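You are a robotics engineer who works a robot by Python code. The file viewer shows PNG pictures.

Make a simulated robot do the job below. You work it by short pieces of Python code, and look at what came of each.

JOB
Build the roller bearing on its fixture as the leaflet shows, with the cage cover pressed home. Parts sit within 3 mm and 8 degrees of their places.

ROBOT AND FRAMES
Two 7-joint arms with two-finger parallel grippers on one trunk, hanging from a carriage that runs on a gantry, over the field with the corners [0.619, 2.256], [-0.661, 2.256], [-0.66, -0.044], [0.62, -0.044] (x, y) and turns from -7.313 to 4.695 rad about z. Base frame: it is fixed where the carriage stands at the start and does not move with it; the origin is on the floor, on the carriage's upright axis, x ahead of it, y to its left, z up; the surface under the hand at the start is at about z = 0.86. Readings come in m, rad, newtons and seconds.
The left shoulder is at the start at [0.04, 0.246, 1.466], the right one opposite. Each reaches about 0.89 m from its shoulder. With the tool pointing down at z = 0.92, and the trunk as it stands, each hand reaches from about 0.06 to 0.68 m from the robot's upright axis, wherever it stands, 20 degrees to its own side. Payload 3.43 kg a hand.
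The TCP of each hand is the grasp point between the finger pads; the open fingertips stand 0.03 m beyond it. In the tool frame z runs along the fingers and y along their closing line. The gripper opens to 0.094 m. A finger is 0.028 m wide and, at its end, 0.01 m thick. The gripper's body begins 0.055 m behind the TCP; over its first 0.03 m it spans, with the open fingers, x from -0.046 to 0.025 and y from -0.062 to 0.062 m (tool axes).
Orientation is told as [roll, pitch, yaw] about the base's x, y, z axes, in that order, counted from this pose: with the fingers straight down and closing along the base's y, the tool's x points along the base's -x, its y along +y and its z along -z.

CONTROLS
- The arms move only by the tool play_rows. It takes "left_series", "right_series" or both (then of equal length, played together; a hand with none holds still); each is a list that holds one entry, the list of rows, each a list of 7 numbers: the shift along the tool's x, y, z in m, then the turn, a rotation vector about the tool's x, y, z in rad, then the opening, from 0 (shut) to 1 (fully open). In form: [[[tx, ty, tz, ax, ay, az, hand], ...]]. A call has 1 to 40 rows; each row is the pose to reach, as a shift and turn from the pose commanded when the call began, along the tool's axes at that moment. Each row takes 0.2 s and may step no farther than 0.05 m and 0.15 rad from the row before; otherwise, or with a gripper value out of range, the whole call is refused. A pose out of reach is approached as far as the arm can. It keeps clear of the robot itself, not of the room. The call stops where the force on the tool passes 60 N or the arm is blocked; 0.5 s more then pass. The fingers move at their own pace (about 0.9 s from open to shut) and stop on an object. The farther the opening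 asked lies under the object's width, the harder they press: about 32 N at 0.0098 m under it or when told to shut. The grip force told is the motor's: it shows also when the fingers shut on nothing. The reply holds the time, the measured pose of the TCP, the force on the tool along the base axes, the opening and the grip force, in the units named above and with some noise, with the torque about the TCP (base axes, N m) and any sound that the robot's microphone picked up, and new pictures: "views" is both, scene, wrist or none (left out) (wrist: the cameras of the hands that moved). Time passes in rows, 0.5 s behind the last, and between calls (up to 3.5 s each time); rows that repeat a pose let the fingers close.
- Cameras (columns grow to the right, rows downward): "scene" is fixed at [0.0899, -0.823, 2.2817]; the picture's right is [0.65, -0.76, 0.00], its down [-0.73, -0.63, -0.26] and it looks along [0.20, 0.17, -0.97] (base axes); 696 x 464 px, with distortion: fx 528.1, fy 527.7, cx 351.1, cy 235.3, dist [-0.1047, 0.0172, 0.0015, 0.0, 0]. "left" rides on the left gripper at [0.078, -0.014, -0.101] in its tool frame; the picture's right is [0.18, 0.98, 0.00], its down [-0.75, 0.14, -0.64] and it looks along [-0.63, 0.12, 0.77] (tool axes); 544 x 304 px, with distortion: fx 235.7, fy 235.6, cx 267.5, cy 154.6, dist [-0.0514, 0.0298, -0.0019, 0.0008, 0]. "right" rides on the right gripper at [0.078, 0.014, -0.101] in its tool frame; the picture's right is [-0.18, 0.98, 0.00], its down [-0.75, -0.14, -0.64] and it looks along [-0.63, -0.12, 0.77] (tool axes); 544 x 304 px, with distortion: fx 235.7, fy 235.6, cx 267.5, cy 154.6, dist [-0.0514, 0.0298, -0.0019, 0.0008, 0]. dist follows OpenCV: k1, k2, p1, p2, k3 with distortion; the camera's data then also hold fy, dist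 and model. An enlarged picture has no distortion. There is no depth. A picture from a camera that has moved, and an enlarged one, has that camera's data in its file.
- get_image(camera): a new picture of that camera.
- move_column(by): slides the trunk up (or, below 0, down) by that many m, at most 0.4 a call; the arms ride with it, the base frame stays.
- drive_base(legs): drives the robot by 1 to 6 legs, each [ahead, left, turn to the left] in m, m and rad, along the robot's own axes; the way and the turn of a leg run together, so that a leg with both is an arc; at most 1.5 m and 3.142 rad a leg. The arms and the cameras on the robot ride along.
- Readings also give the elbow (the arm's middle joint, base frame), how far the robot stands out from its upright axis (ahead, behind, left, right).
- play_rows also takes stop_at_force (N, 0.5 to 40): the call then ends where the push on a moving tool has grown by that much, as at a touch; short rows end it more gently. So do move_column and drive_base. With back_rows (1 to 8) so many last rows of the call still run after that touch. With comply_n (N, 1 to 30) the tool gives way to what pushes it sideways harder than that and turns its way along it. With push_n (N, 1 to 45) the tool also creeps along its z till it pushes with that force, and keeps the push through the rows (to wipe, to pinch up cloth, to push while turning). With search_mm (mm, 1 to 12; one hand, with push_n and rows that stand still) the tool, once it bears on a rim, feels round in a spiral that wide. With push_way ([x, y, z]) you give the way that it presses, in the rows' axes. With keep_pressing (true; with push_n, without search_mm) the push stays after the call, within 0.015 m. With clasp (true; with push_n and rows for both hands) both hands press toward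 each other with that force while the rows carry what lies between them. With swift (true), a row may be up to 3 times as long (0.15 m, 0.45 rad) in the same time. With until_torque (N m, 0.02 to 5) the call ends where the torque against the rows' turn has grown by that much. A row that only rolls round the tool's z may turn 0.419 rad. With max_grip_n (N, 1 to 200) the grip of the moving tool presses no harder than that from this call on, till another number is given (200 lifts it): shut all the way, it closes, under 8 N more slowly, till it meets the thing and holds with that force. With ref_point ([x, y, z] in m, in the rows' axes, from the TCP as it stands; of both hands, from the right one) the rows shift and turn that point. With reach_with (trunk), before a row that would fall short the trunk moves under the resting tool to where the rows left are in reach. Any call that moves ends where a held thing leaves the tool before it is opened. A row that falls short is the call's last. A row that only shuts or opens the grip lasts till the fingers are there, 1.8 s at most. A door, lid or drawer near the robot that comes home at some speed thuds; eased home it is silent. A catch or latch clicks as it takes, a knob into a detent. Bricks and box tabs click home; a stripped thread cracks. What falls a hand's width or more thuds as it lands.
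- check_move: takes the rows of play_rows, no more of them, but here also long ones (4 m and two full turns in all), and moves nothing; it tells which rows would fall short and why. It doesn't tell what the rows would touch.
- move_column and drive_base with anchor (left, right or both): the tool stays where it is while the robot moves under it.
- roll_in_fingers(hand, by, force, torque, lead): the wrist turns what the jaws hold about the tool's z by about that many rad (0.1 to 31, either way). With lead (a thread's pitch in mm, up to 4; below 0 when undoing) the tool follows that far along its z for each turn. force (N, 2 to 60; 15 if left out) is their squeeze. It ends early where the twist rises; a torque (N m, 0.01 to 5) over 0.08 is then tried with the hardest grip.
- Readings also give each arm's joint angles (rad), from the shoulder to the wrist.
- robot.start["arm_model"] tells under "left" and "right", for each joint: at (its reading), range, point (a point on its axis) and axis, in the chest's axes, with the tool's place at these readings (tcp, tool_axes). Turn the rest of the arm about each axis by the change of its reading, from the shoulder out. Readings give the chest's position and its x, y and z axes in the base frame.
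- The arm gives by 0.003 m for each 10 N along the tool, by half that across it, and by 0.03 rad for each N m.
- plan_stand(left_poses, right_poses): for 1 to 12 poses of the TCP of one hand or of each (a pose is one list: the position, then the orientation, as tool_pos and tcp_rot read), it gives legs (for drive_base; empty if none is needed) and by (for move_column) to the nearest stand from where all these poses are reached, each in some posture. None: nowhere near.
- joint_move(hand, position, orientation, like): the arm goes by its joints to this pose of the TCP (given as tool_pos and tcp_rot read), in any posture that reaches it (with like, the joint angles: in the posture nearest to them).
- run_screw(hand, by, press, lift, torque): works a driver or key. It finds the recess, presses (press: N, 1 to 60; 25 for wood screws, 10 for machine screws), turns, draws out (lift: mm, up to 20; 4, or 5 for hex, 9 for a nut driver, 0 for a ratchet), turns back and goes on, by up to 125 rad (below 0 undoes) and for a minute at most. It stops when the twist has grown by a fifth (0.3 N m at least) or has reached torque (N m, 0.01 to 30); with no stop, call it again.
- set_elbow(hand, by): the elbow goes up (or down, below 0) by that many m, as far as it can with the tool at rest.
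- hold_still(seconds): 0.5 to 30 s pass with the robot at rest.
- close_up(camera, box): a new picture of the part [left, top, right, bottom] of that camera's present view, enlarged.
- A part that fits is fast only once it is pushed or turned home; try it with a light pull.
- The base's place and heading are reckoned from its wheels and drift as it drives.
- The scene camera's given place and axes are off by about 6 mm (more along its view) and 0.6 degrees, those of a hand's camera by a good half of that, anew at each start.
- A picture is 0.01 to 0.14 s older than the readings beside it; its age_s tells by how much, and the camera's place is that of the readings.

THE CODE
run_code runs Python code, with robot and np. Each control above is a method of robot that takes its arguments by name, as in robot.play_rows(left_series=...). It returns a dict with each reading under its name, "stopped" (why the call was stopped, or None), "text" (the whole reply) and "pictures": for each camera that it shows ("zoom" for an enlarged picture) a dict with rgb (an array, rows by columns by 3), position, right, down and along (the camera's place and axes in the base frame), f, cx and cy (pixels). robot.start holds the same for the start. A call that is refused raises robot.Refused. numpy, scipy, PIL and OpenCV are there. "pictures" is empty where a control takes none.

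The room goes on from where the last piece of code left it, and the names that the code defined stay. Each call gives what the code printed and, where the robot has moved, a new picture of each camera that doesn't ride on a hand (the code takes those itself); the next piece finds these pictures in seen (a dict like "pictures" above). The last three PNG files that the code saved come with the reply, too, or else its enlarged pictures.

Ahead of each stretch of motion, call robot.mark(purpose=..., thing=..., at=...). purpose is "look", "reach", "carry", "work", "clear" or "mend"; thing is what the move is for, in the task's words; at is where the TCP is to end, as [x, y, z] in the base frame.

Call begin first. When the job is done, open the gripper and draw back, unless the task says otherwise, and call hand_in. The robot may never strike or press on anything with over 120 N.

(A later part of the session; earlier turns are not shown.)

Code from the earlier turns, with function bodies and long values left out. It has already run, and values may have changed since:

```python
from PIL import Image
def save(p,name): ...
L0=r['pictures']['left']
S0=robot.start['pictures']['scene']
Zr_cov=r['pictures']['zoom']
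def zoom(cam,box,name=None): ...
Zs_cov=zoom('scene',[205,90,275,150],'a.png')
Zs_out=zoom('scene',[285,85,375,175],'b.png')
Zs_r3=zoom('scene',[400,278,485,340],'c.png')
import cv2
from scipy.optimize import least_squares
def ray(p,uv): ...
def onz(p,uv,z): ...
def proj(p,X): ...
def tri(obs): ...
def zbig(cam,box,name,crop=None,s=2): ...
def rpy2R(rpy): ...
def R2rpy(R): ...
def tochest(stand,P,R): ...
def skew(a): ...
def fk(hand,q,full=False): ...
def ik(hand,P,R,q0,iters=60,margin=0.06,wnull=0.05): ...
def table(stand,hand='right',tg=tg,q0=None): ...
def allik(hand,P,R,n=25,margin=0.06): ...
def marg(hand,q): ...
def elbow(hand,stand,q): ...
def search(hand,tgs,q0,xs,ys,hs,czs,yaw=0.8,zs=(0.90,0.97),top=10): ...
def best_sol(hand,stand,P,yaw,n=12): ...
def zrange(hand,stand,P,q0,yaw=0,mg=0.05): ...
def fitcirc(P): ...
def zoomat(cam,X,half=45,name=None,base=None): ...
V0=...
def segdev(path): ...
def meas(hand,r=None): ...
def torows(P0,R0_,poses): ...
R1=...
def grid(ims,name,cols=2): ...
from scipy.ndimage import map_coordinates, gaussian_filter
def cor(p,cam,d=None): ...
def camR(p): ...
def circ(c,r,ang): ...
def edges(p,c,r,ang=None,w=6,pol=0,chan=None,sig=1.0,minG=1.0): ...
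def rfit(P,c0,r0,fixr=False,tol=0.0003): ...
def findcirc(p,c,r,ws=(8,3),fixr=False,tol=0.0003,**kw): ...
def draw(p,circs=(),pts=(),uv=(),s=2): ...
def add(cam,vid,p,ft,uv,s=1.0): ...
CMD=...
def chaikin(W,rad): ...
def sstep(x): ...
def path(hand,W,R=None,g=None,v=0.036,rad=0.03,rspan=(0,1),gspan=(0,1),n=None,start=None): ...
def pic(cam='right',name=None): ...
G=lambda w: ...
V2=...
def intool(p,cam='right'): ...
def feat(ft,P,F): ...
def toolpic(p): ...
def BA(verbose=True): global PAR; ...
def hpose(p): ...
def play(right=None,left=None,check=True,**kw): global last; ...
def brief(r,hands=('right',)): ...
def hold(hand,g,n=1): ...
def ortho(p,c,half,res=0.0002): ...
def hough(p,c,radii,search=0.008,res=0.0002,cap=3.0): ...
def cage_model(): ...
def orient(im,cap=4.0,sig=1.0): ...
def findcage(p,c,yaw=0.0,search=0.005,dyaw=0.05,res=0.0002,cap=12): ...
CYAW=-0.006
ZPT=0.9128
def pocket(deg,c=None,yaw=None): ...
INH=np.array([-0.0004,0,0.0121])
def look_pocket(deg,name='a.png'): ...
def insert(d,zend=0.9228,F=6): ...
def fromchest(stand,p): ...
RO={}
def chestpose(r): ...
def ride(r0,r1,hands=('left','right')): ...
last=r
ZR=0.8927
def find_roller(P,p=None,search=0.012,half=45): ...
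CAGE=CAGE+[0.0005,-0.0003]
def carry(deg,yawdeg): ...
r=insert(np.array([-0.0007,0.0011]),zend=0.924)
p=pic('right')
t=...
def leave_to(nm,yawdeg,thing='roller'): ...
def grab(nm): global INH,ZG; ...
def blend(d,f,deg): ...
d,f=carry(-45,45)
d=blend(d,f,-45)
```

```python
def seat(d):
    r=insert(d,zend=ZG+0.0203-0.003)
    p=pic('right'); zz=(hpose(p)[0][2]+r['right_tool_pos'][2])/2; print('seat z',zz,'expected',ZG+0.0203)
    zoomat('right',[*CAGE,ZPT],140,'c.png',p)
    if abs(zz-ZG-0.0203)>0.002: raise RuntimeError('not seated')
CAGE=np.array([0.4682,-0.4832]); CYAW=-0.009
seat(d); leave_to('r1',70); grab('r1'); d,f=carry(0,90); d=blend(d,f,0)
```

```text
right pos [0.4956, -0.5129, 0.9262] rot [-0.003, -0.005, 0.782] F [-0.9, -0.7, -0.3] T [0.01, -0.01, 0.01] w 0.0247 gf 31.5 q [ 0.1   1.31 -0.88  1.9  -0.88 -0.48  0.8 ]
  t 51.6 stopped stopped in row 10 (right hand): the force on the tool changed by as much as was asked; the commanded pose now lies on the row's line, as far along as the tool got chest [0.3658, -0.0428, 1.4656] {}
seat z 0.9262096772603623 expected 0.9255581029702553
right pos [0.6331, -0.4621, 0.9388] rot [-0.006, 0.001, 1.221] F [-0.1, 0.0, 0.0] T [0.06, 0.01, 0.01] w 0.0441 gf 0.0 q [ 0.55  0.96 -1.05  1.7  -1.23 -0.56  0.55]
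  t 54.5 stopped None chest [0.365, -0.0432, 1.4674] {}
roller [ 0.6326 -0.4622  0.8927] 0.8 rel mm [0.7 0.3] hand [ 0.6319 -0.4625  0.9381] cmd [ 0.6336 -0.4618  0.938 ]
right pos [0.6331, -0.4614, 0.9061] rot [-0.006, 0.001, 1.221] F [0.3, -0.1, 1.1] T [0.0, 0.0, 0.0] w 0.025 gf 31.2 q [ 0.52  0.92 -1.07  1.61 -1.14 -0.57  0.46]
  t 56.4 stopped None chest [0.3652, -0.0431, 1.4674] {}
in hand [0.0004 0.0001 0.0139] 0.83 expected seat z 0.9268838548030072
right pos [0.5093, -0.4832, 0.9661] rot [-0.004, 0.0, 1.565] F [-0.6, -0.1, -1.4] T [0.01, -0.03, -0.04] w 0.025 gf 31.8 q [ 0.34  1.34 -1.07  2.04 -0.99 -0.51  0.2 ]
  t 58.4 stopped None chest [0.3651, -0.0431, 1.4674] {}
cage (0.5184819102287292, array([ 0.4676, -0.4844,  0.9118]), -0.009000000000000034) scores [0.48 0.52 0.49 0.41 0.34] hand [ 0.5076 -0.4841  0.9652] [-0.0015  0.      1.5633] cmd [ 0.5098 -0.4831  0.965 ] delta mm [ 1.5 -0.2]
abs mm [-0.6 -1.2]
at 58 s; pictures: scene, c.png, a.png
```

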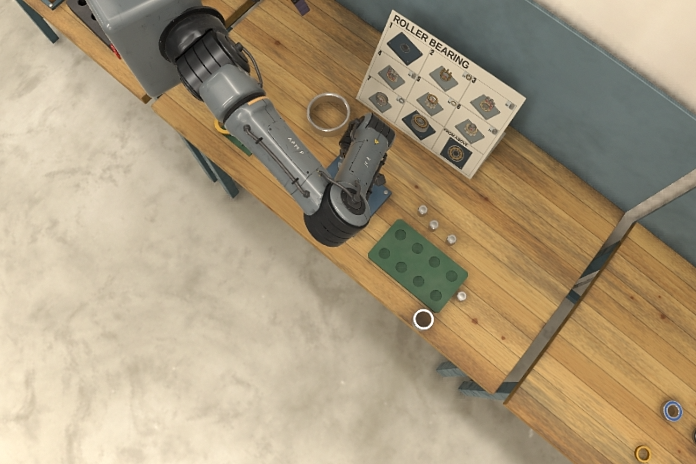

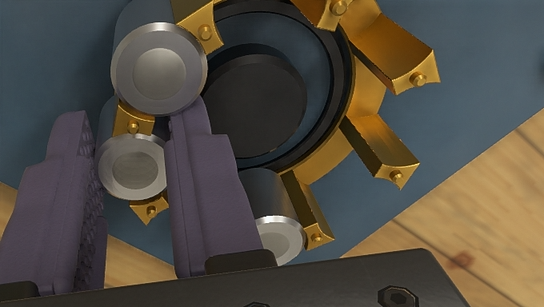

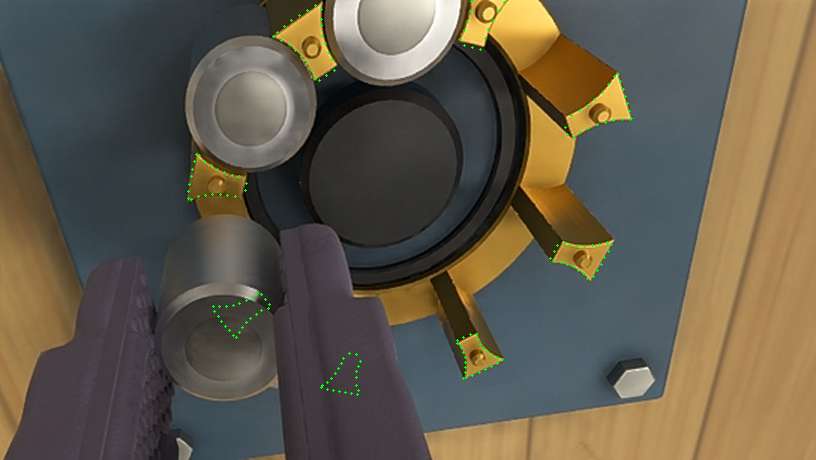

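```python
print('tray',onz(cor(S0,'scene'),[(401,220),(467,273),(467,279),(438,311),(433,312)],0.87))
seat(d); leave_to('r4',80); grab('r4'); d,f=carry(180,90); d=blend(d,f,180)
```

```text
tray [[ 0.5072 -0.6483  0.87  ]
 [ 0.5073 -0.881   0.87  ]
 [ 0.494  -0.8911  0.87  ]
 [ 0.3741 -0.8844  0.87  ]
 [ 0.3633 -0.8758  0.87  ]]
right pos [0.5112, -0.4842, 0.9269] rot [-0.002, 0.0, 1.565] F [-0.1, -0.5, 1.7] T [0.0, 0.0, 0.02] w 0.025 gf 31.5 q [ 0.3   1.27 -1.09  1.93 -0.91 -0.53  0.11]
  t 61.0 stopped stopped in row 10 (right hand): the force on the tool changed by as much as was asked; the commanded pose now lies on the row's line, as far along as the tool got chest [0.3651, -0.0432, 1.4674] {}
seat z 0.9273150416717717 expected 0.9268838548030072
right pos [0.5669, -0.6792, 0.9391] rot [0.0, -0.001, 1.4] F [0.0, -1.0, -0.7] T [0.04, 0.0, 0.0] w 0.044 gf 0.1 q [ 0.49  1.21 -0.98  1.32 -1.06 -0.2  -0.17]
  t 64.2 stopped None chest [0.3651, -0.0431, 1.4674] {}
roller [ 0.5656 -0.6784  0.8927] 0.59 rel mm [-1.1 -0.9] hand [ 0.5666 -0.6775  0.9386] cmd [ 0.5654 -0.6788  0.938 ]
right pos [0.5658, -0.6781, 0.9069] rot [0.0, -0.001, 1.4] F [-0.2, -0.1, -0.8] T [0.01, 0.0, -0.03] w 0.025 gf 31.9 q [ 0.48  1.14 -1.    1.22 -1.   -0.2  -0.22]
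  t 66.3 stopped None chest [0.3651, -0.0431, 1.4674] {}
in hand [ 0.0003 -0.0002  0.0145] 0.69 expected seat z 0.9275020630683198
right pos [0.4245, -0.4834, 0.9663] rot [-0.001, 0.0, 1.565] F [-0.4, -0.2, -0.8] T [0.01, -0.04, 0.02] w 0.025 gf 31.9 q [ 0.13  1.54 -1.13  2.17 -0.67 -0.52  0.08]
  t 69.3 stopped None chest [0.3651, -0.0431, 1.4674] {}
cage (0.4637509286403656, array([ 0.4688, -0.4838,  0.9128]), -0.009000000000000034) scores [0.4  0.46 0.46 0.41 0.34] hand [ 0.4254 -0.4826  0.9657] [-0.0025 -0.0009  1.5647] cmd [ 0.4265 -0.4826  0.965 ] delta mm [ 1.6 -0.6]
abs mm [ 0.6 -0.6]
at 69 s; pictures: scene, c.png, a.png
```

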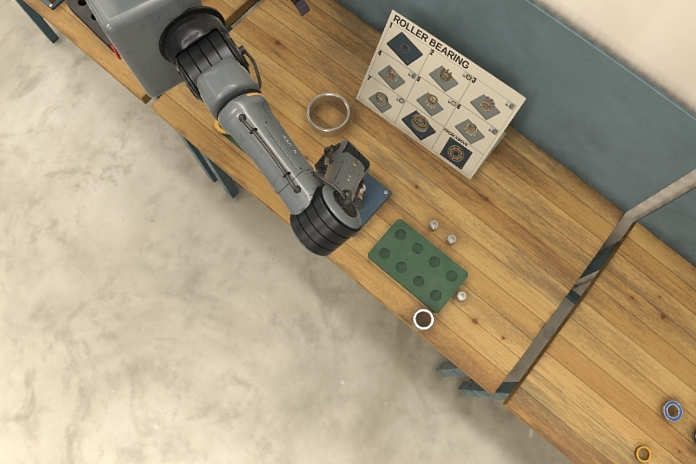

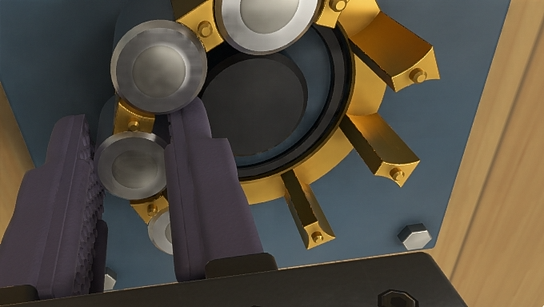

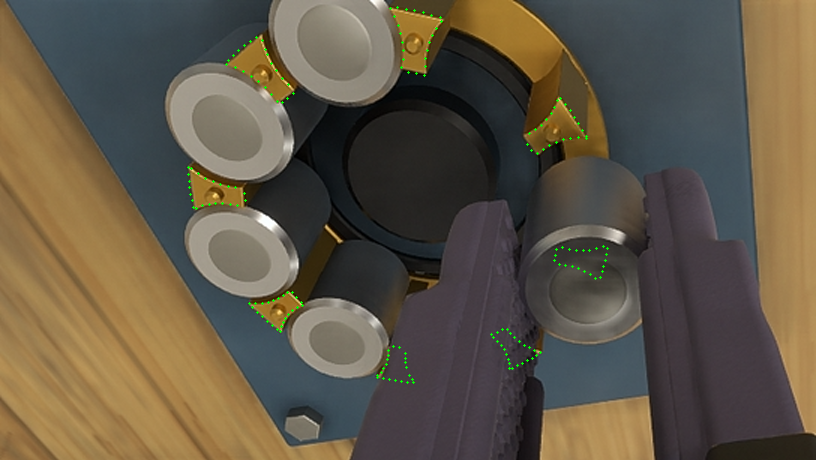

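```python
CAGE=np.array([0.4684,-0.4837])
seat(d); leave_to('r5',105); grab('r5'); d,f=carry(225,135); d=blend(d,f,225)
```

```text
right pos [0.4271, -0.4835, 0.9268] rot [-0.004, -0.001, 1.565] F [1.6, 0.7, 1.4] T [0.01, -0.01, -0.01] w 0.025 gf 32.8 q [ 0.11  1.44 -1.15  2.05 -0.62 -0.53  0.01]
  t 71.6 stopped None chest [0.3651, -0.0431, 1.4675] {}
seat z 0.9265960494743857 expected 0.9275020630683198
right pos [0.552, -0.7294, 0.9387] rot [-0.005, 0.001, 1.833] F [-1.3, -0.1, -0.7] T [-0.02, 0.0, -0.03] w 0.0449 gf 0.2 q [ 0.55  1.2  -1.02  1.14 -1.04 -0.1  -0.74]
  t 75.4 stopped None chest [0.3651, -0.0431, 1.4677] {}
roller [ 0.5512 -0.728   0.8927] 0.56 rel mm [ 0.8 -0.2] hand [ 0.5504 -0.7278  0.9394] cmd [ 0.5512 -0.7288  0.938 ]
right pos [0.5506, -0.7278, 0.9074] rot [-0.004, -0.001, 1.837] F [1.3, -1.0, 1.5] T [0.03, 0.0, 0.02] w 0.025 gf 32.7 q [ 0.54  1.13 -1.04  1.03 -1.   -0.1  -0.8 ]
  t 76.9 stopped None chest [0.3651, -0.0432, 1.4677] {}
in hand [ 0.0003 -0.0002  0.0148] 0.42 expected seat z 0.9278079745278711
Traceback (most recent call last):
  File "code53", line 2, in <module>
    seat(d); leave_to('r5',105); grab('r5'); d,f=carry(225,135); d=blend(d,f,225)
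                                 ~~~~^^^^^^
  File "code50", line 23, in grab
    save(p,'b.png'); raise RuntimeError('grip doubtful')
                     ^^^^^^^^^^^^^^^^^^^^^^^^^^^^^^^^^^^
RuntimeError: grip doubtful
at 77 s; pictures: scene, c.png, b.png
```

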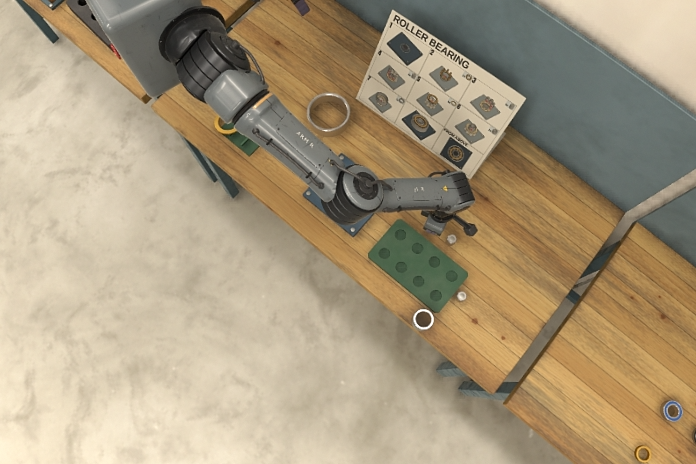

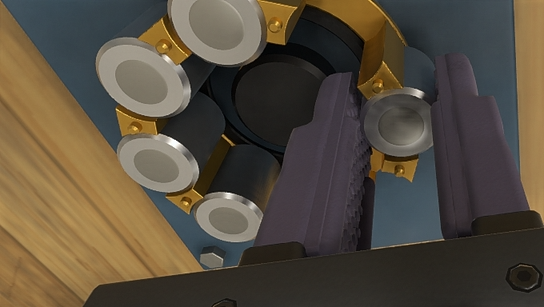

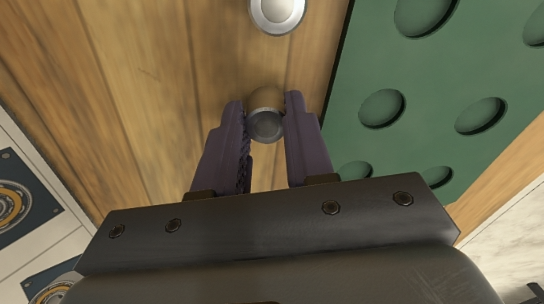

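```python
d,f=carry(225,135); d=blend(d,f,225)
```

```text
right pos [0.4367, -0.5122, 0.9653] rot [0.0, 0.003, 2.35] F [0.5, -0.3, -1.1] T [0.01, -0.02, 0.0] w 0.025 gf 31.9 q [ 0.21  1.55 -1.16  2.1  -0.7  -0.45 -0.73]
  t 80.1 stopped None chest [0.3651, -0.043, 1.4677] {}
cage (0.4647746980190277, array([ 0.4686, -0.4845,  0.9118]), -0.005000000000000037) scores [0.45 0.46 0.41 0.33 0.26] hand [ 0.4357 -0.5132  0.9643] [-0.0009  0.0043  2.3485] cmd [ 0.4384 -0.5127  0.965 ] delta mm [ 2.8 -0.3]
abs mm [ 0.3 -0.9]
at 80 s; pictures: scene, a.png
```

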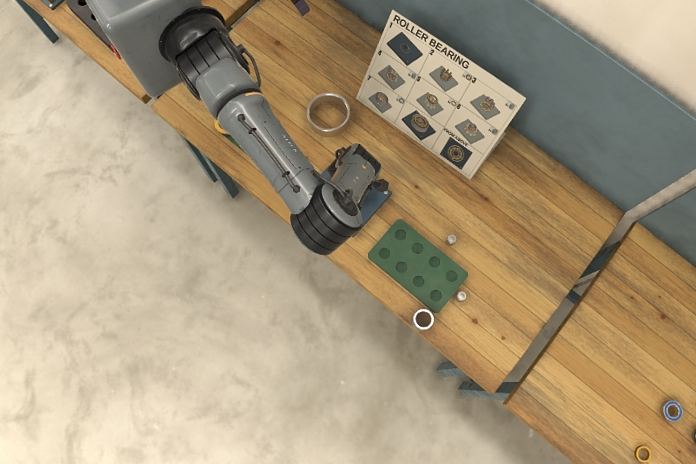

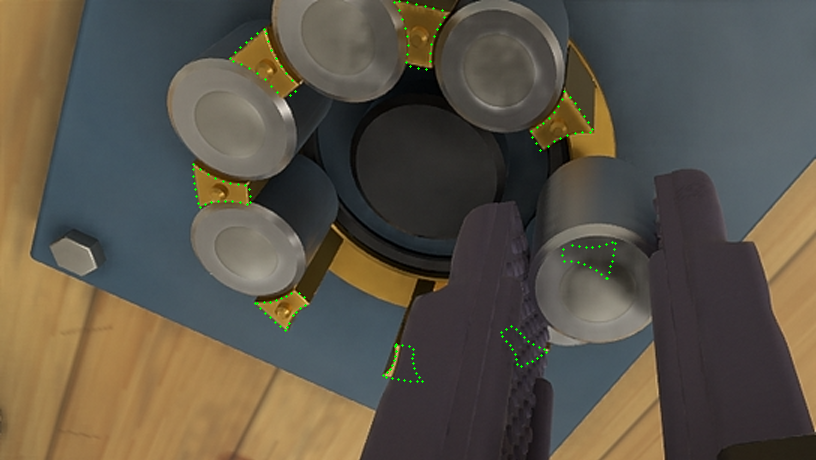

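```python
import inspect
def grab(nm):
    global INH,ZG
    p=pic('right'); c,s,z=find_roller(RO[nm],p); Ph,Rh=hpose(p); d=(c-Ph)[:2]
    print('roller',c,round(s,2),'rel mm',(d*1000).round(1),'hand',Ph,'cmd',CMD['right'][0])
    if s<0.35 or np.linalg.norm(d)>0.006:
        save(p,'b.png'); raise RuntimeError('roller not where expected')
    P=CMD['right'][0]; T=0.3*(P[:2]+d)+0.7*c[:2]
    robot.mark(purpose='reach',thing='roller',at=[float(T[0]),float(T[1]),0.906])
    ps=path('right',[[*T,P[2]-0.012],[*T,0.906]],g=G(0.040),v=0.016,rad=0.01); ps+=[(ps[-1][0],ps[-1][1],G(0.012))]*2
    r=play(right=ps)
    p=pic('right'); Ph,Rh=hpose(p); ZG=(Ph[2]+r['right_tool_pos'][2])/2
    z=zoomat('right',[c[0],c[1],ZR],45,base=p); c,s=hough(cor(z,'right'),[c[0],c[1],ZR+Ph[2]-ZG],[0.00708,0.0114],search=0.006)
    INH=Rh.T@(c-Ph); print('in hand',INH,round(s,2),'expected seat z',ZG+0.0203)
    if not 0.0235<r['right_grip_width']<0.027 or s<0.3 or np.abs(INH[:2]).max()>0.002:
        save(p,'b.png'); raise RuntimeError('grip doubtful')
def blend(d,f,deg):
    a=pocket(deg,f[1],f[2])-(CMD['right'][1]@INH)[:2]-CMD['right'][0][:2]; print('abs mm',(a*1000).round(1)); return 0.7*a+0.3*d
seat(np.array([0.001,-0.0007])); leave_to('r6',85); grab('r6'); d,f=carry(135,45); d=blend(d,f,135)
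```

```text
right pos [0.4383, -0.5134, 0.9265] rot [-0.002, 0.002, 2.35] F [0.1, -0.2, 0.3] T [0.0, 0.05, -0.02] w 0.025 gf 31.9 q [ 0.19  1.46 -1.18  1.99 -0.65 -0.46 -0.79]
  t 82.8 stopped stopped in row 10 (right hand): the force on the tool changed by as much as was asked; the commanded pose now lies on the row's line, as far along as the tool got chest [0.3651, -0.0432, 1.4677] {}
seat z 0.9265347626956373 expected 0.9278079745278711
right pos [0.5511, -0.7919, 0.9402] rot [-0.003, -0.005, 1.489] F [-0.2, -0.1, 0.3] T [0.03, -0.01, -0.03] w 0.043 gf 0.0 q [ 0.68  1.06 -0.98  0.69 -1.12 -0.07 -0.71]
  t 86.9 stopped None chest [0.3651, -0.0432, 1.4677] {}
roller [ 0.5509 -0.792   0.8927] 0.62 rel mm [ 0.4 -1.5] hand [ 0.5505 -0.7905  0.9388] cmd [ 0.5503 -0.7916  0.938 ]
right pos [0.5516, -0.7939, 0.9072] rot [-0.002, -0.003, 1.49] F [-0.1, 0.0, 0.5] T [0.04, 0.02, -0.04] w 0.0248 gf 31.8 q [ 0.75  0.92 -1.06  0.41 -1.07 -0.01 -0.84]
  t 88.6 stopped None chest [0.3651, -0.0432, 1.4677] {}
in hand [-0.0013 -0.0001  0.0143] 0.66 expected seat z 0.9272540841782486
right pos [0.4385, -0.4568, 0.9654] rot [-0.003, -0.005, 0.778] F [0.9, -0.3, -1.3] T [0.05, -0.01, -0.02] w 0.0248 gf 31.9 q [ 0.03  1.46 -0.98  2.2  -0.77 -0.6   0.94]
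  t 92.4 stopped None chest [0.3651, -0.0431, 1.4677] {}
cage (0.4871954619884491, array([ 0.4674, -0.4843,  0.9118]), -0.005000000000000037) scores [0.43 0.49 0.46 0.39 0.32] hand [ 0.437  -0.4558  0.9656] [-0.0001 -0.0035  0.7779] cmd [ 0.4383 -0.4549  0.965 ] delta mm [0.  0.1]
abs mm [-1.1 -0.7]
at 92 s; pictures: scene, c.png, a.png
```

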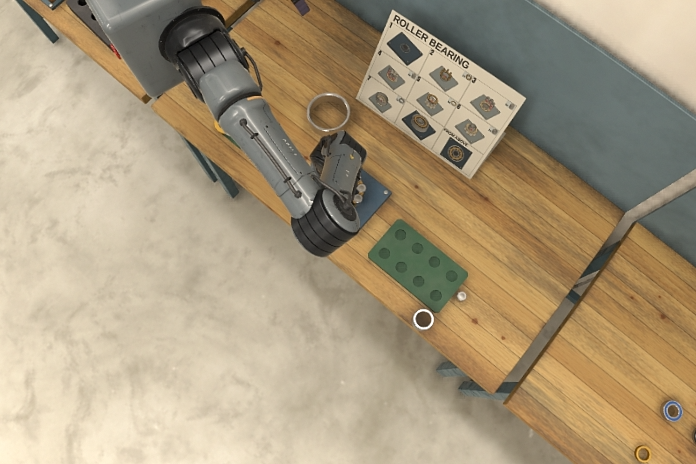

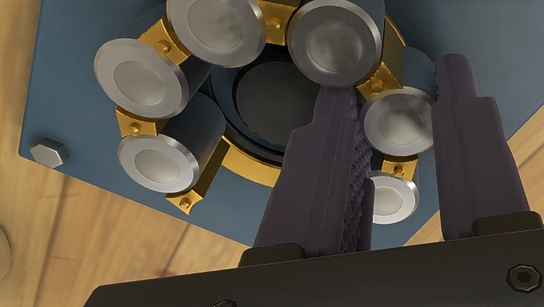

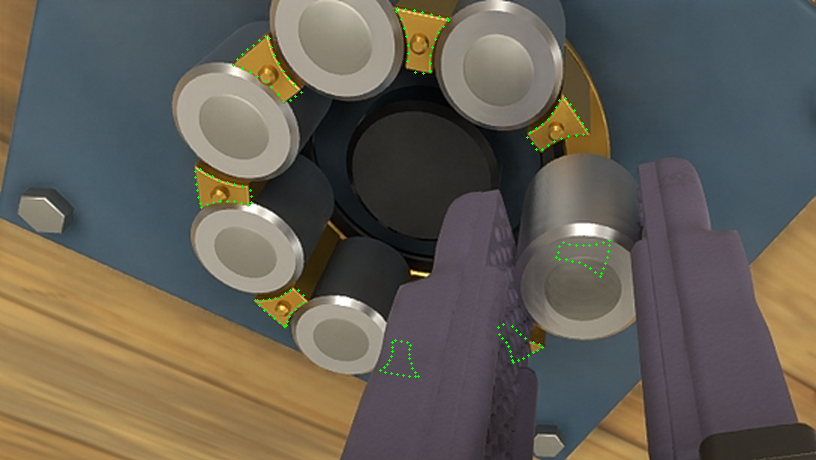

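```python
seat(d)
print(tri([(L0,(470,125)),(cor(R1,'right'),(499,269))]))
grid([cv2.resize(L0['rgb'][90:260,380:544],None,fx=3,fy=3),cv2.resize(R1['rgb'][230:304,440:544],None,fx=5,fy=5)],'a.png')
pic('left','b.png')
qn=np.array(last['right_joint angles'])
for cz in (1.40,1.38,1.36,1.34,1.32,1.30):
    st=(0.365,-0.043,-0.282,cz); q=qn.copy(); out=[]
    for Pq in list(np.linspace([0.44,-0.455,0.97],[0.443,-0.908,0.97],12))+[[0.443,-0.908,0.94],[0.443,-0.908,0.906]]:
        q,e=ik('right',*tochest(st,Pq,rpy2R([0,0,0.5])),q,margin=0.03,iters=200); out.append(round(float(e)*1000,1))
    print(cz,out[-4:],q.round(2))
print(robot.plan_stand(right_poses=[[0.443,-0.908,0.906,0,0,0.5],[0.468,-0.44,0.98,0,0,0]])['text'])
P=CMD['right'][0]; t=RO['r7']
ps=path('right',[[P[0],P[1],0.965],[t[0],t[1],0.965],[t[0],t[1],0.906]],R=rpy2R([0,0,1.2]),rspan=(0.15,0.85))
print(robot.check_move(right_series=[torows(*CMD['right'][:2],ps)])['text'])
```

```text
right pos [0.4383, -0.4561, 0.9271] rot [-0.003, -0.006, 0.778] F [2.7, 0.6, 3.2] T [0.02, 0.0, 0.0] w 0.0248 gf 32.1 q [ 0.    1.38 -1.01  2.08 -0.69 -0.61  0.83]
  t 94.8 stopped None chest [0.3653, -0.0432, 1.4678] {}
seat z 0.9266961594380825 expected 0.9272540841782486
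(array([0.5991, 0.3325, 0.8705]), array([0.0067, 0.0067]))
1.4 [0.1, 0.2, 0.2, 0.1] [ 0.95  1.01 -2.34  0.25 -0.41  0.95  0.84]
1.38 [0.1, 0.1, 0.2, 0.1] [ 0.61  0.99  0.57  0.13 -0.66 -1.13 -1.25]
1.36 [0.1, 0.2, 0.2, 0.2] [ 1.09  1.07 -2.19  0.31 -0.8   0.83  0.46]
1.34 [0.0, 0.2, 0.2, 0.2] [ 1.15  1.1  -2.13  0.33 -0.93  0.76  0.34]
1.32 [0.0, 0.2, 0.2, 0.2] [ 1.21  1.13 -2.07  0.34 -1.05  0.69  0.23]
1.3 [0.1, 0.2, 0.2, 0.2] [ 1.27  1.16 -2.01  0.36 -1.14  0.61  0.16]
legs: []
by: -0.5
right hand would fall short: row 18, 19, 20, 21, 22 (row 18: the arm is stretched; short by 0.006 m and 0.0 rad; the last pose is in reach with the trunk moved by -0.2 m; with reach_with the robot looks for a place from which the rows are in reach)
at 95 s; pictures: scene, c.png, a.png, b.png
```

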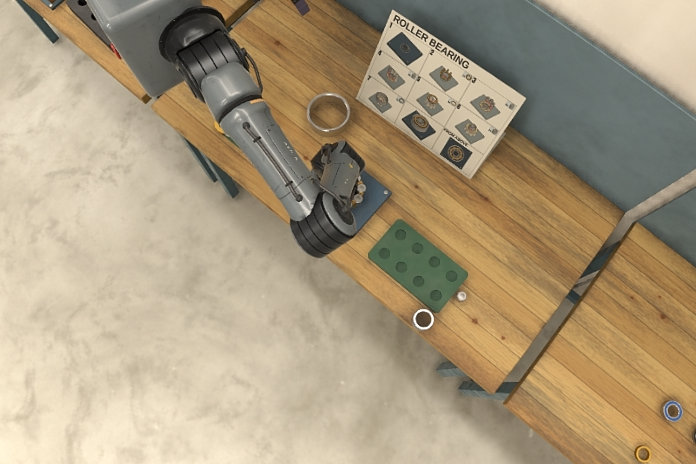

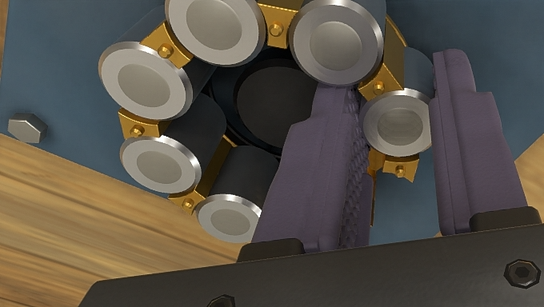

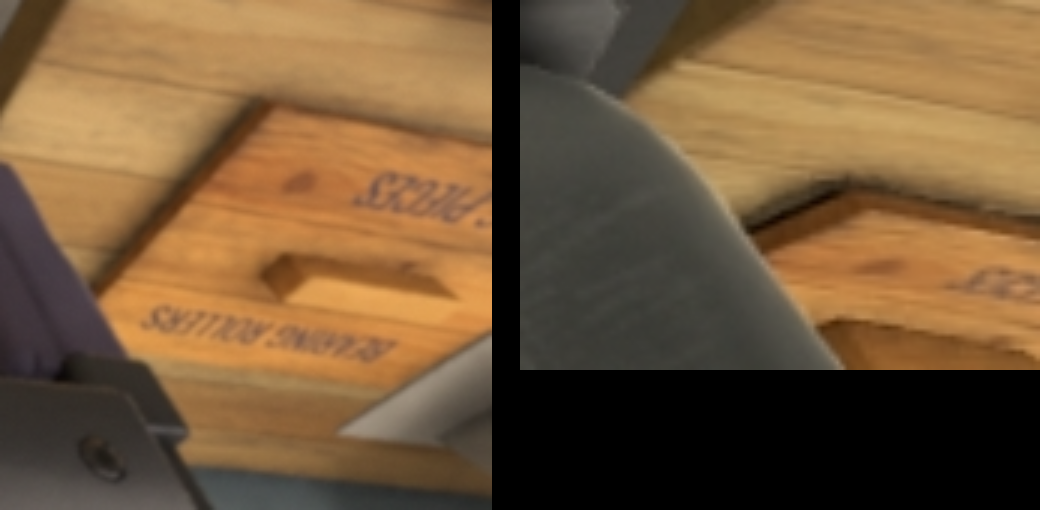

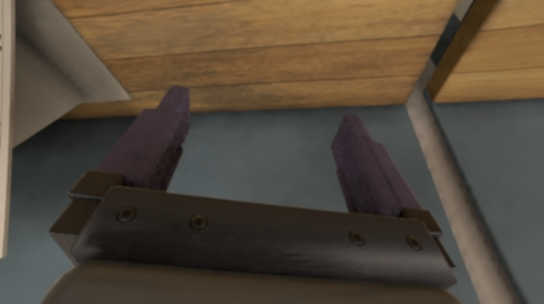

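```python
P=CMD['right'][0]; t=RO['r7']
robot.mark(purpose='reach',thing='roller',at=[float(t[0]),float(t[1]),0.906])
ps=hold('right',G(0.036),1)
ps+=path('right',[[P[0],P[1],0.975],[0.442,-0.78,0.98]],R=rpy2R([0,0,np.radians(65)]),g=G(0.044),start=ps[-1],rad=0.022,rspan=(0.1,1),gspan=(0.1,0.6))
play(right=ps)
r0=last; r=robot.move_column(by=-0.135,anchor='right'); last=r; brief(r,('right','left')); ride(r0,r,('left',))
for yd in (90,70,45,0):
    ps=path('right',[[t[0],t[1],0.972],[t[0],t[1],0.906]],R=rpy2R([0,0,np.radians(yd)]),rspan=(0,0.7))
    print(yd,robot.check_move(right_series=[torows(*CMD['right'][:2],ps)])['text'])
```

```text
right pos [0.4411, -0.7807, 0.9794] rot [-0.007, -0.008, 1.139] F [0.2, -0.7, 0.4] T [0.01, -0.02, -0.03] w 0.0447 gf 0.0 q [ 0.17  1.47 -0.82  1.25 -0.91  0.1  -0.09]
  t 99.2 stopped None chest [0.3651, -0.0432, 1.4677] {}
right pos [0.4416, -0.7808, 0.9799] rot [-0.009, -0.004, 1.137] F [0.2, 0.3, -0.7] T [0.01, -0.02, -0.01] w 0.0447 gf 0.1 q [ 0.23  1.8  -0.82  1.53 -0.98  0.25  0.07]
left pos [0.7634, -0.0327, 0.9458] rot [0.0, -0.293, -0.285] F [0.2, 0.3, -0.4] T [-0.05, -0.03, 0.01] w 0.094 gf 0.0 q [ 0.    0.33 -0.66  2.2   0.34 -1.78  0.38]
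  t 101.7 stopped None chest [0.3653, -0.0422, 1.3323] {}
90 every row is in reach
70 every row is in reach
45 every row is in reach
0 every row is in reach
at 102 s; pictures: scene
```

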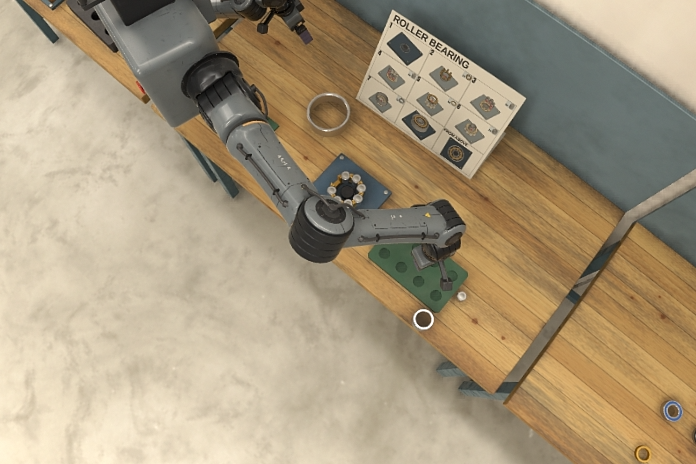

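```python
Zs_c5=zoom('scene',[312,166,382,216],'a.png')
play(right=path('right',[[t[0],t[1],0.972],[t[0],t[1],0.938]],R=rpy2R([0,0,np.radians(82)]),rspan=(0,0.9),rad=0.034,v=0.03))
grab('r7'); pic('right','b.png')
P=CMD['right'][0]; pk=pocket(90)
ps=path('right',[[P[0],P[1],0.980],[*pk,0.980],[*pk,0.925]],R=rpy2R([0,0,0]),rad=[0.035,0.03],v=0.036,rspan=(0.15,0.92))
print(robot.check_move(right_series=[torows(*CMD['right'][:2],ps)])['text'])
```

```text
right pos [0.4428, -0.9072, 0.9376] rot [-0.002, -0.003, 1.428] F [0.0, -0.8, -0.6] T [-0.01, 0.0, 0.0] w 0.0447 gf 0.1 q [ 1.3   1.18 -2.07  0.4  -1.11  0.63 -0.74]
  t 105.7 stopped None chest [0.3653, -0.0421, 1.3324] {}
roller [ 0.4428 -0.9086  0.8927] 0.55 rel mm [ 1.3 -1. ] hand [ 0.4415 -0.9076  0.9393] cmd [ 0.4432 -0.9082  0.938 ]
right pos [0.4417, -0.9091, 0.9077] rot [-0.002, -0.003, 1.428] F [0.8, 0.5, -0.2] T [-0.02, 0.03, 0.03] w 0.0252 gf 31.8 q [ 1.17  1.11 -2.14  0.32 -0.96  0.77 -0.61]
  t 107.5 stopped None chest [0.3653, -0.0422, 1.3325] {}
in hand [-0.0008  0.0002  0.014 ] 0.58 expected seat z 0.9270037588832256
right hand would fall short: row 19 (row 19: joint 3, 4 at its end (1 is at the shoulder); short by 0.013 m and 0.035 rad; another posture of the arm reaches the last pose; with reach_with the robot looks for a place from which the rows are in reach)
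at 108 s; pictures: scene, a.png, b.png
```

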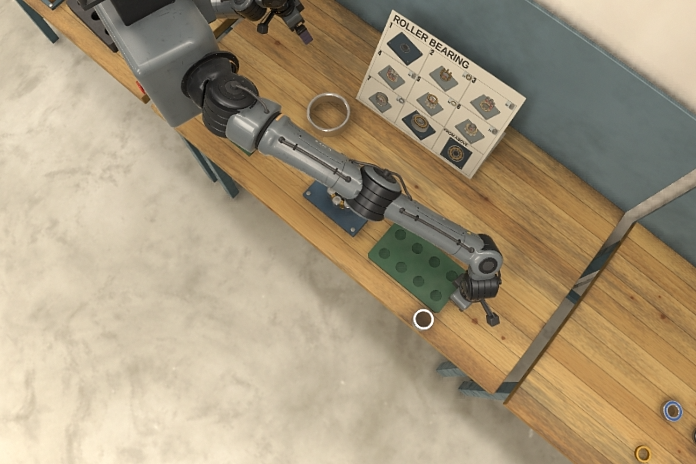

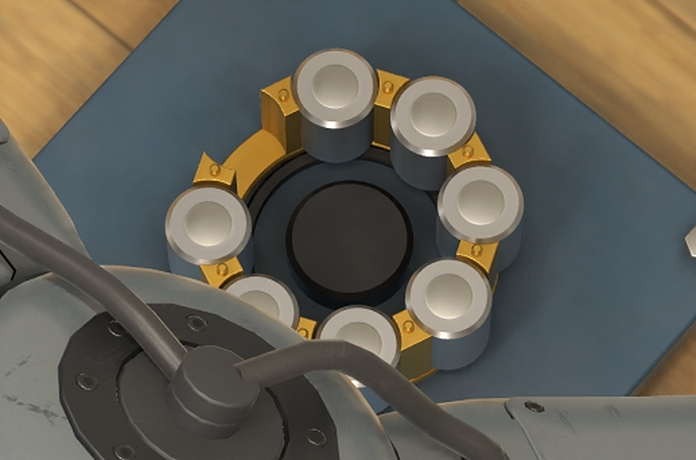

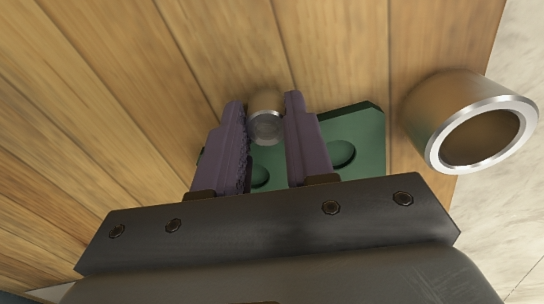

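```python
Zin1=zoom('right',[390,60,544,185],'b.png'); Zin1_rd=last
pk=pocket(90)
robot.mark(purpose='carry',thing='roller',at=[float(pk[0]),float(pk[1]),0.926])
r0=last; r=robot.move_column(by=0.05); last=r; brief(r); ride(r0,r)
d,f=carry(90,0); d=blend(d,f,90)
```

```text
right pos [0.4418, -0.9093, 0.9563] rot [-0.002, -0.003, 1.428] F [-0.4, 0.3, -1.0] T [0.01, 0.01, 0.0] w 0.0252 gf 32.1 q [ 1.17  1.1  -2.13  0.32 -0.96  0.77 -0.62]
  t 108.7 stopped None chest [0.3654, -0.0422, 1.383] {}
right pos [0.4643, -0.4437, 0.9678] rot [0.002, -0.002, 0.001] F [0.1, -0.6, -0.7] T [0.01, 0.01, -0.05] w 0.0252 gf 32.1 q [ 1.14  1.53 -1.83  2.41 -1.08 -0.5   2.04]
  t 113.2 stopped None chest [0.3655, -0.0423, 1.3825] {}
cage (0.48896121978759766, array([ 0.467 , -0.4855,  0.9118]), -0.0010000000000000408) scores [0.46 0.49 0.43 0.36 0.3 ] hand [ 0.465  -0.4451  0.9659] [ 0.002  -0.0016 -0.0022] cmd [ 0.468  -0.4424  0.965 ] delta mm [1.2 0.8]
abs mm [-1.7 -1.8]
at 113 s; pictures: scene, b.png, a.png
```

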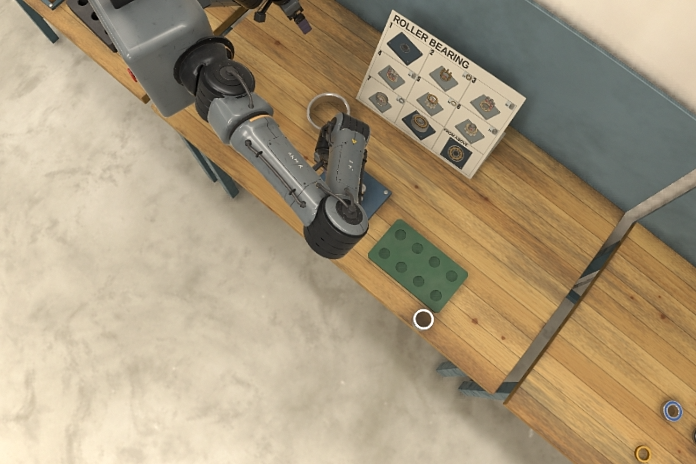

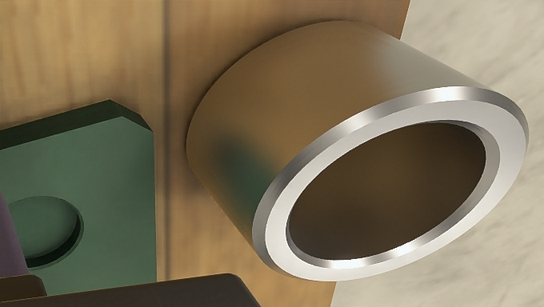

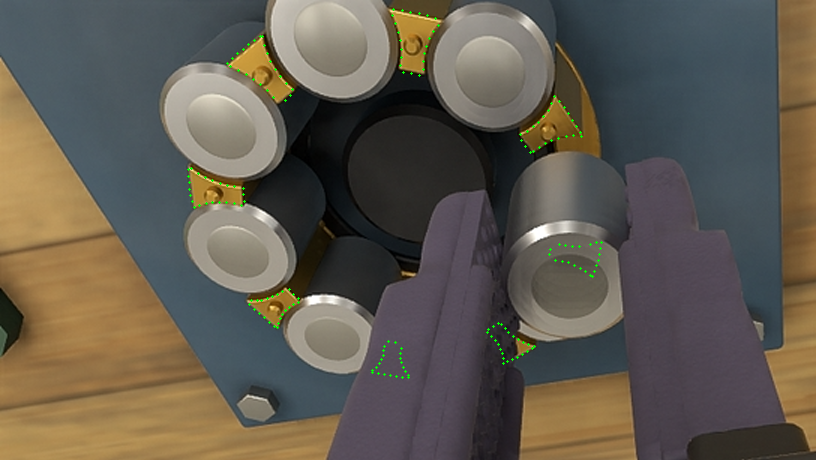

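```python
r=robot.hold_still(seconds=0.5); last=r; brief(r)
d,f=look_pocket(90); d=blend(d,f,90); print(d)
```

```text
right pos [0.4642, -0.4437, 0.9673] rot [0.002, -0.002, 0.001] F [0.7, 0.0, -1.2] T [-0.02, 0.03, 0.04] w 0.0252 gf 31.9 q [ 1.14  1.53 -1.83  2.41 -1.08 -0.51  2.04]
  t 113.7 stopped None chest [0.3655, -0.0423, 1.3825] {}
cage (0.49597108364105225, array([ 0.4678, -0.4853,  0.9118]), -0.0010000000000000408) scores [0.46 0.5  0.45 0.37 0.31] hand [ 0.4648 -0.445   0.9654] [ 0.002  -0.0014 -0.0024] cmd [ 0.468  -0.4424  0.965 ] delta mm [2.2 0.9]
abs mm [-0.9 -1.6]
[ 0.     -0.0009]
at 114 s; pictures: scene, a.png
```

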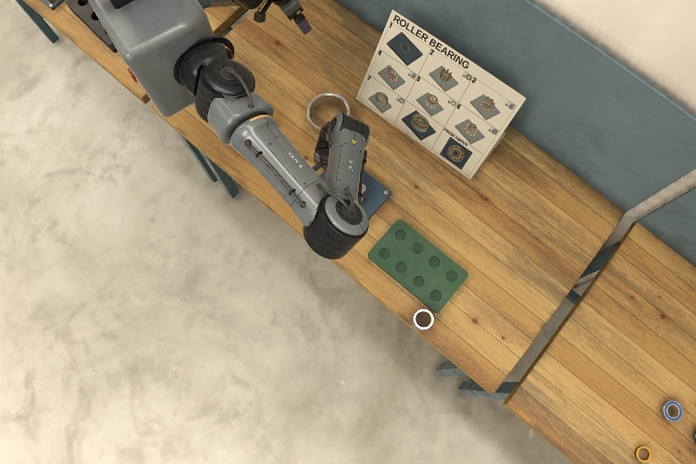

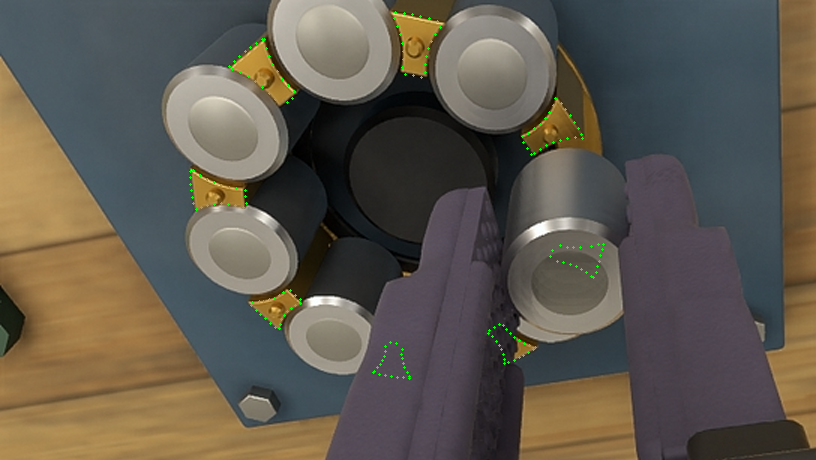

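```python
for i in range(4):
    p=pic('right'); z=zoomat('right',[*CAGE,ZPT],125,base=p); zc=cor(z,'right'); Ph,Rh=hpose(z)
    zs_=ZPT+np.arange(-0.003,0.0021,0.0005); fits=[findcage(zc,[*CAGE,zz],-0.003,search=0.006,dyaw=0.012) for zz in zs_]; sc=np.array([f[0] for f in fits]); f=fits[gaussian_filter(sc,1).argmax()]
    print(hpose(p)[0],Ph,f,(pocket(90,f[1],f[2])-(Ph+Rh@(INH+[0,0,0.032]))[:2])*1000)
```

```text
[ 0.4648 -0.445   0.9654] [ 0.4648 -0.445   0.9654] (0.4974282383918762, array([ 0.4678, -0.4851,  0.9118]), 0.001) [2.1124 1.0902]
[ 0.4648 -0.445   0.9654] [ 0.4648 -0.445   0.9654] (0.5021792054176331, array([ 0.4678, -0.4851,  0.9118]), 0.001) [2.1124 1.0902]
[ 0.4648 -0.445   0.9654] [ 0.4648 -0.445   0.9654] (0.49912261962890625, array([ 0.4678, -0.4851,  0.9118]), 0.001) [2.1124 1.0902]
[ 0.4648 -0.445   0.9654] [ 0.4648 -0.445   0.9654] (0.5015988945960999, array([ 0.4678, -0.4851,  0.9118]), 0.001) [2.1124 1.0902]
at 114 s; pictures: 315_zoom.png, 317_zoom.png, 319_zoom.png
```

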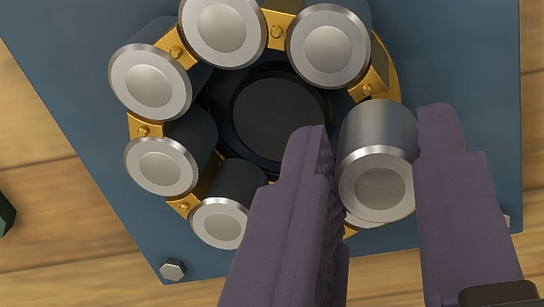

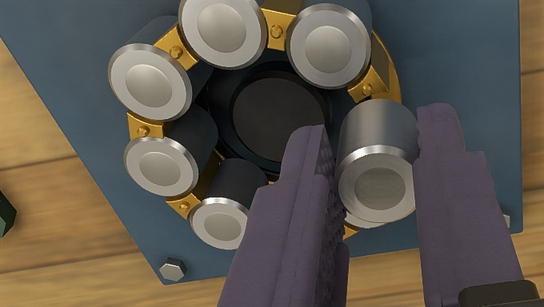

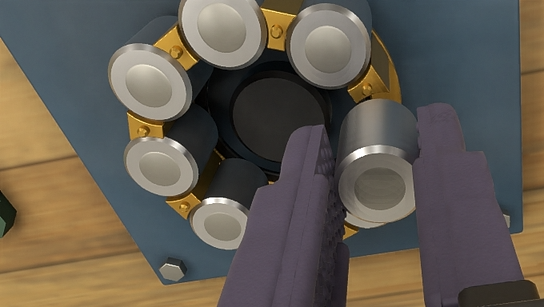

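```python
r=insert(np.array([0.0016,0.0007]),zend=0.9225)
p=pic('right'); print(hpose(p)[0],CMD['right'][0],ZG+0.0203); zoomat('right',[*CAGE,ZPT],140,'c.png',p)
# inner ring, cover and outer ring geometry
zi=cor(Zin1,'right'); zs3=cor(Zs_r3,'scene')
face=[(265,245),(300,178),(365,130),(440,102),(500,108),(523,140),(500,195),(440,245),(380,272),(320,280)]
hole=[(287,235),(315,184),(370,143),(440,120),(485,128),(501,152),(478,200),(420,244),(350,267),(305,260)]
for zz in (0.898,0.901,0.904):
    print(zz,fitcirc(onz(zi,face,zz))[:2],fitcirc(onz(zi,hole,zz))[:2],findcirc(zs3,onz(zs3,(206,303),zz),0.0258,pol=-1)[:2])
```

```text
right pos [0.4676, -0.4419, 0.9277] rot [0.002, -0.002, 0.001] F [-0.3, 0.8, 1.1] T [-0.01, 0.0, 0.02] w 0.0252 gf 31.9 q [ 1.14  1.45 -1.96  2.31 -0.93 -0.56  1.97]
  t 116.4 stopped stopped in row 10 (right hand): the force on the tool changed by as much as was asked; the commanded pose now lies on the row's line, as far along as the tool got chest [0.3655, -0.0424, 1.3829] {}
[ 0.4669 -0.4409  0.9274] [ 0.4696 -0.4417  0.9277] 0.9270037588832256
0.898 (array([ 0.3229, -0.8636]), np.float64(0.02630821031993707)) (array([ 0.3225, -0.8637]), np.float64(0.021741793804380318)) (array([ 0.327 , -0.8674,  0.898 ]), np.float64(0.026105021598287256))
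0.901 (array([ 0.3254, -0.8668]), np.float64(0.025594282831741033)) (array([ 0.325 , -0.8669]), np.float64(0.021151785436230513)) (array([ 0.3265, -0.8674,  0.901 ]), np.float64(0.026049076754883))
0.904 (array([ 0.3279, -0.87  ]), np.float64(0.02488035534354962)) (array([ 0.3275, -0.8701]), np.float64(0.020561777068107464)) (array([ 0.326 , -0.8672,  0.904 ]), np.float64(0.02598796570085526))
at 116 s; pictures: scene, c.png
```

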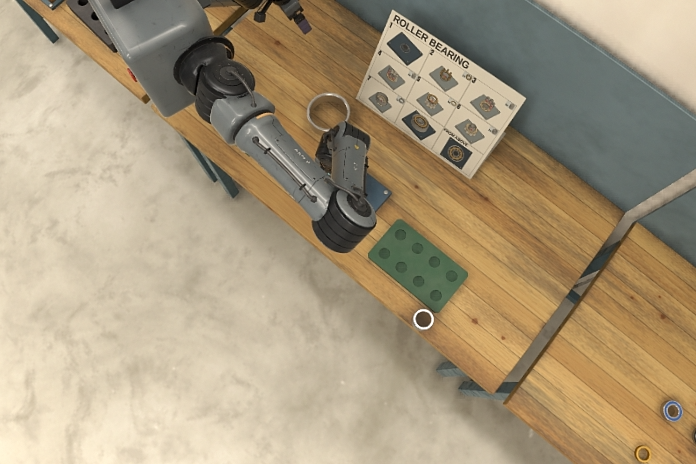

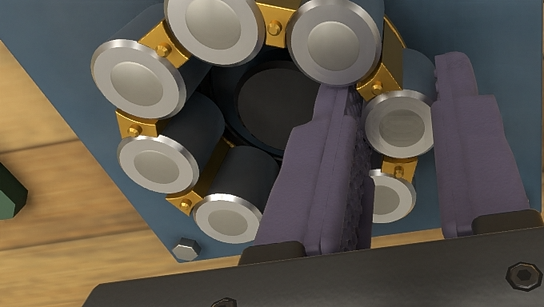

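```python
def onplane(p,uv,c,n):
    d=ray(p,uv); o=np.array(p['position']); return o+d*(((c-o)@n)/(d@n))[...,None]
def nrm(a,b): n=np.array([a,b,1.0]); return n/np.linalg.norm(n)
def circ3(c,n,r,ang):
    e1=np.cross([0,1,0],n); e1/=np.linalg.norm(e1); e2=np.cross(n,e1); return c+r*(np.cos(ang)[:,None]*e1+np.sin(ang)[:,None]*e2)
cov_obs=[(cor(Zs_cov,'scene'),[(157,250),(175,195),(220,151),(285,131),(340,143),(372,172),(330,307),(255,335),(195,320),(165,287)],[(184,250),(203,197),(240,166),(285,156),(335,172),(356,215),(320,283),(255,308),(205,291)]),
 (cor(V2['cov'],'right'),[(255,235),(272,180),(330,110),(400,62),(480,36),(540,40),(470,200),(400,250),(310,281),(270,268)],[(289,228),(310,170),(365,113),(430,77),(480,70),(515,100),(485,165),(420,222),(330,257)]),
 (cor(Zr_cov,'right'),[(355,160),(372,105),(420,42),(480,4),(543,45),(505,125),(450,178),(395,199),(365,187)],[(380,150),(398,98),(440,48),(490,26),(522,52),(500,108),(455,155),(405,175)])]
def cres(x,obs):
    c=x[:3]; n=nrm(x[3],x[4]); out=[]
    for p,o,i in obs:
        if len(o): out.append(np.linalg.norm(onplane(p,o,c,n)-c,axis=1)-x[5])
        if len(i): out.append(np.linalg.norm(onplane(p,i,c,n)-c,axis=1)-x[6])
    return np.concatenate(out)
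s=least_squares(cres,[0.41,-0.075,0.875,0,0.1,0.047,0.036],args=(cov_obs,),loss='soft_l1',f_scale=0.0004,x_scale=[1e-3]*3+[1e-2]*2+[1e-3]*2); COV=s.x; print(COV,np.abs(s.fun).mean())
ang=np.linspace(0,6.283,70)
def drawcov(p,x,s=1): return draw(p,uv=proj(p,np.r_[circ3(x[:3],nrm(*x[3:5]),x[5],ang),circ3(x[:3],nrm(*x[3:5]),x[6],ang)]),s=s)
Image.fromarray(drawcov(cov_obs[1][0],COV,2)).save('a.png')
Image.fromarray(drawcov(cor(V0['cov'],'right'),COV,2)).save('b.png')
zo=cor(Zs_out,'scene')
for r0_ in (0.056,0.062,0.064): print(findcirc(zo,onz(zo,(341,138),0.901),r0_,ws=(3,2))[:2])
Image.fromarray(draw(zo,circs=[(onz(zo,(341,138),0.901),0.062)],s=1.5)).save('c.png')
# rails
for a_,b_ in [((293,64),(237,3)),((403,42),(398,38))]: print(tri([(cor(Zr_cov,'right'),a_),(cor(V2['cov'],'right'),b_)]))
```

```text
[ 0.4182 -0.0641  0.8712 -0.0099  0.1721  0.047   0.0355] 0.0006484826048637014
(array([ 0.6175, -0.2837,  0.901 ]), np.float64(0.055346390451132384))
(array([ 0.6188, -0.2821,  0.901 ]), np.float64(0.06208917661930332))
(array([ 0.618 , -0.2831,  0.901 ]), np.float64(0.06320273394912232))
(array([ 0.3859, -0.1441,  0.8611]), array([0.0015, 0.0015]))
(array([ 0.3815, -0.1017,  0.8741]), array([0.0007, 0.0007]))
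at 116 s; pictures: a.png, b.png, c.png
```

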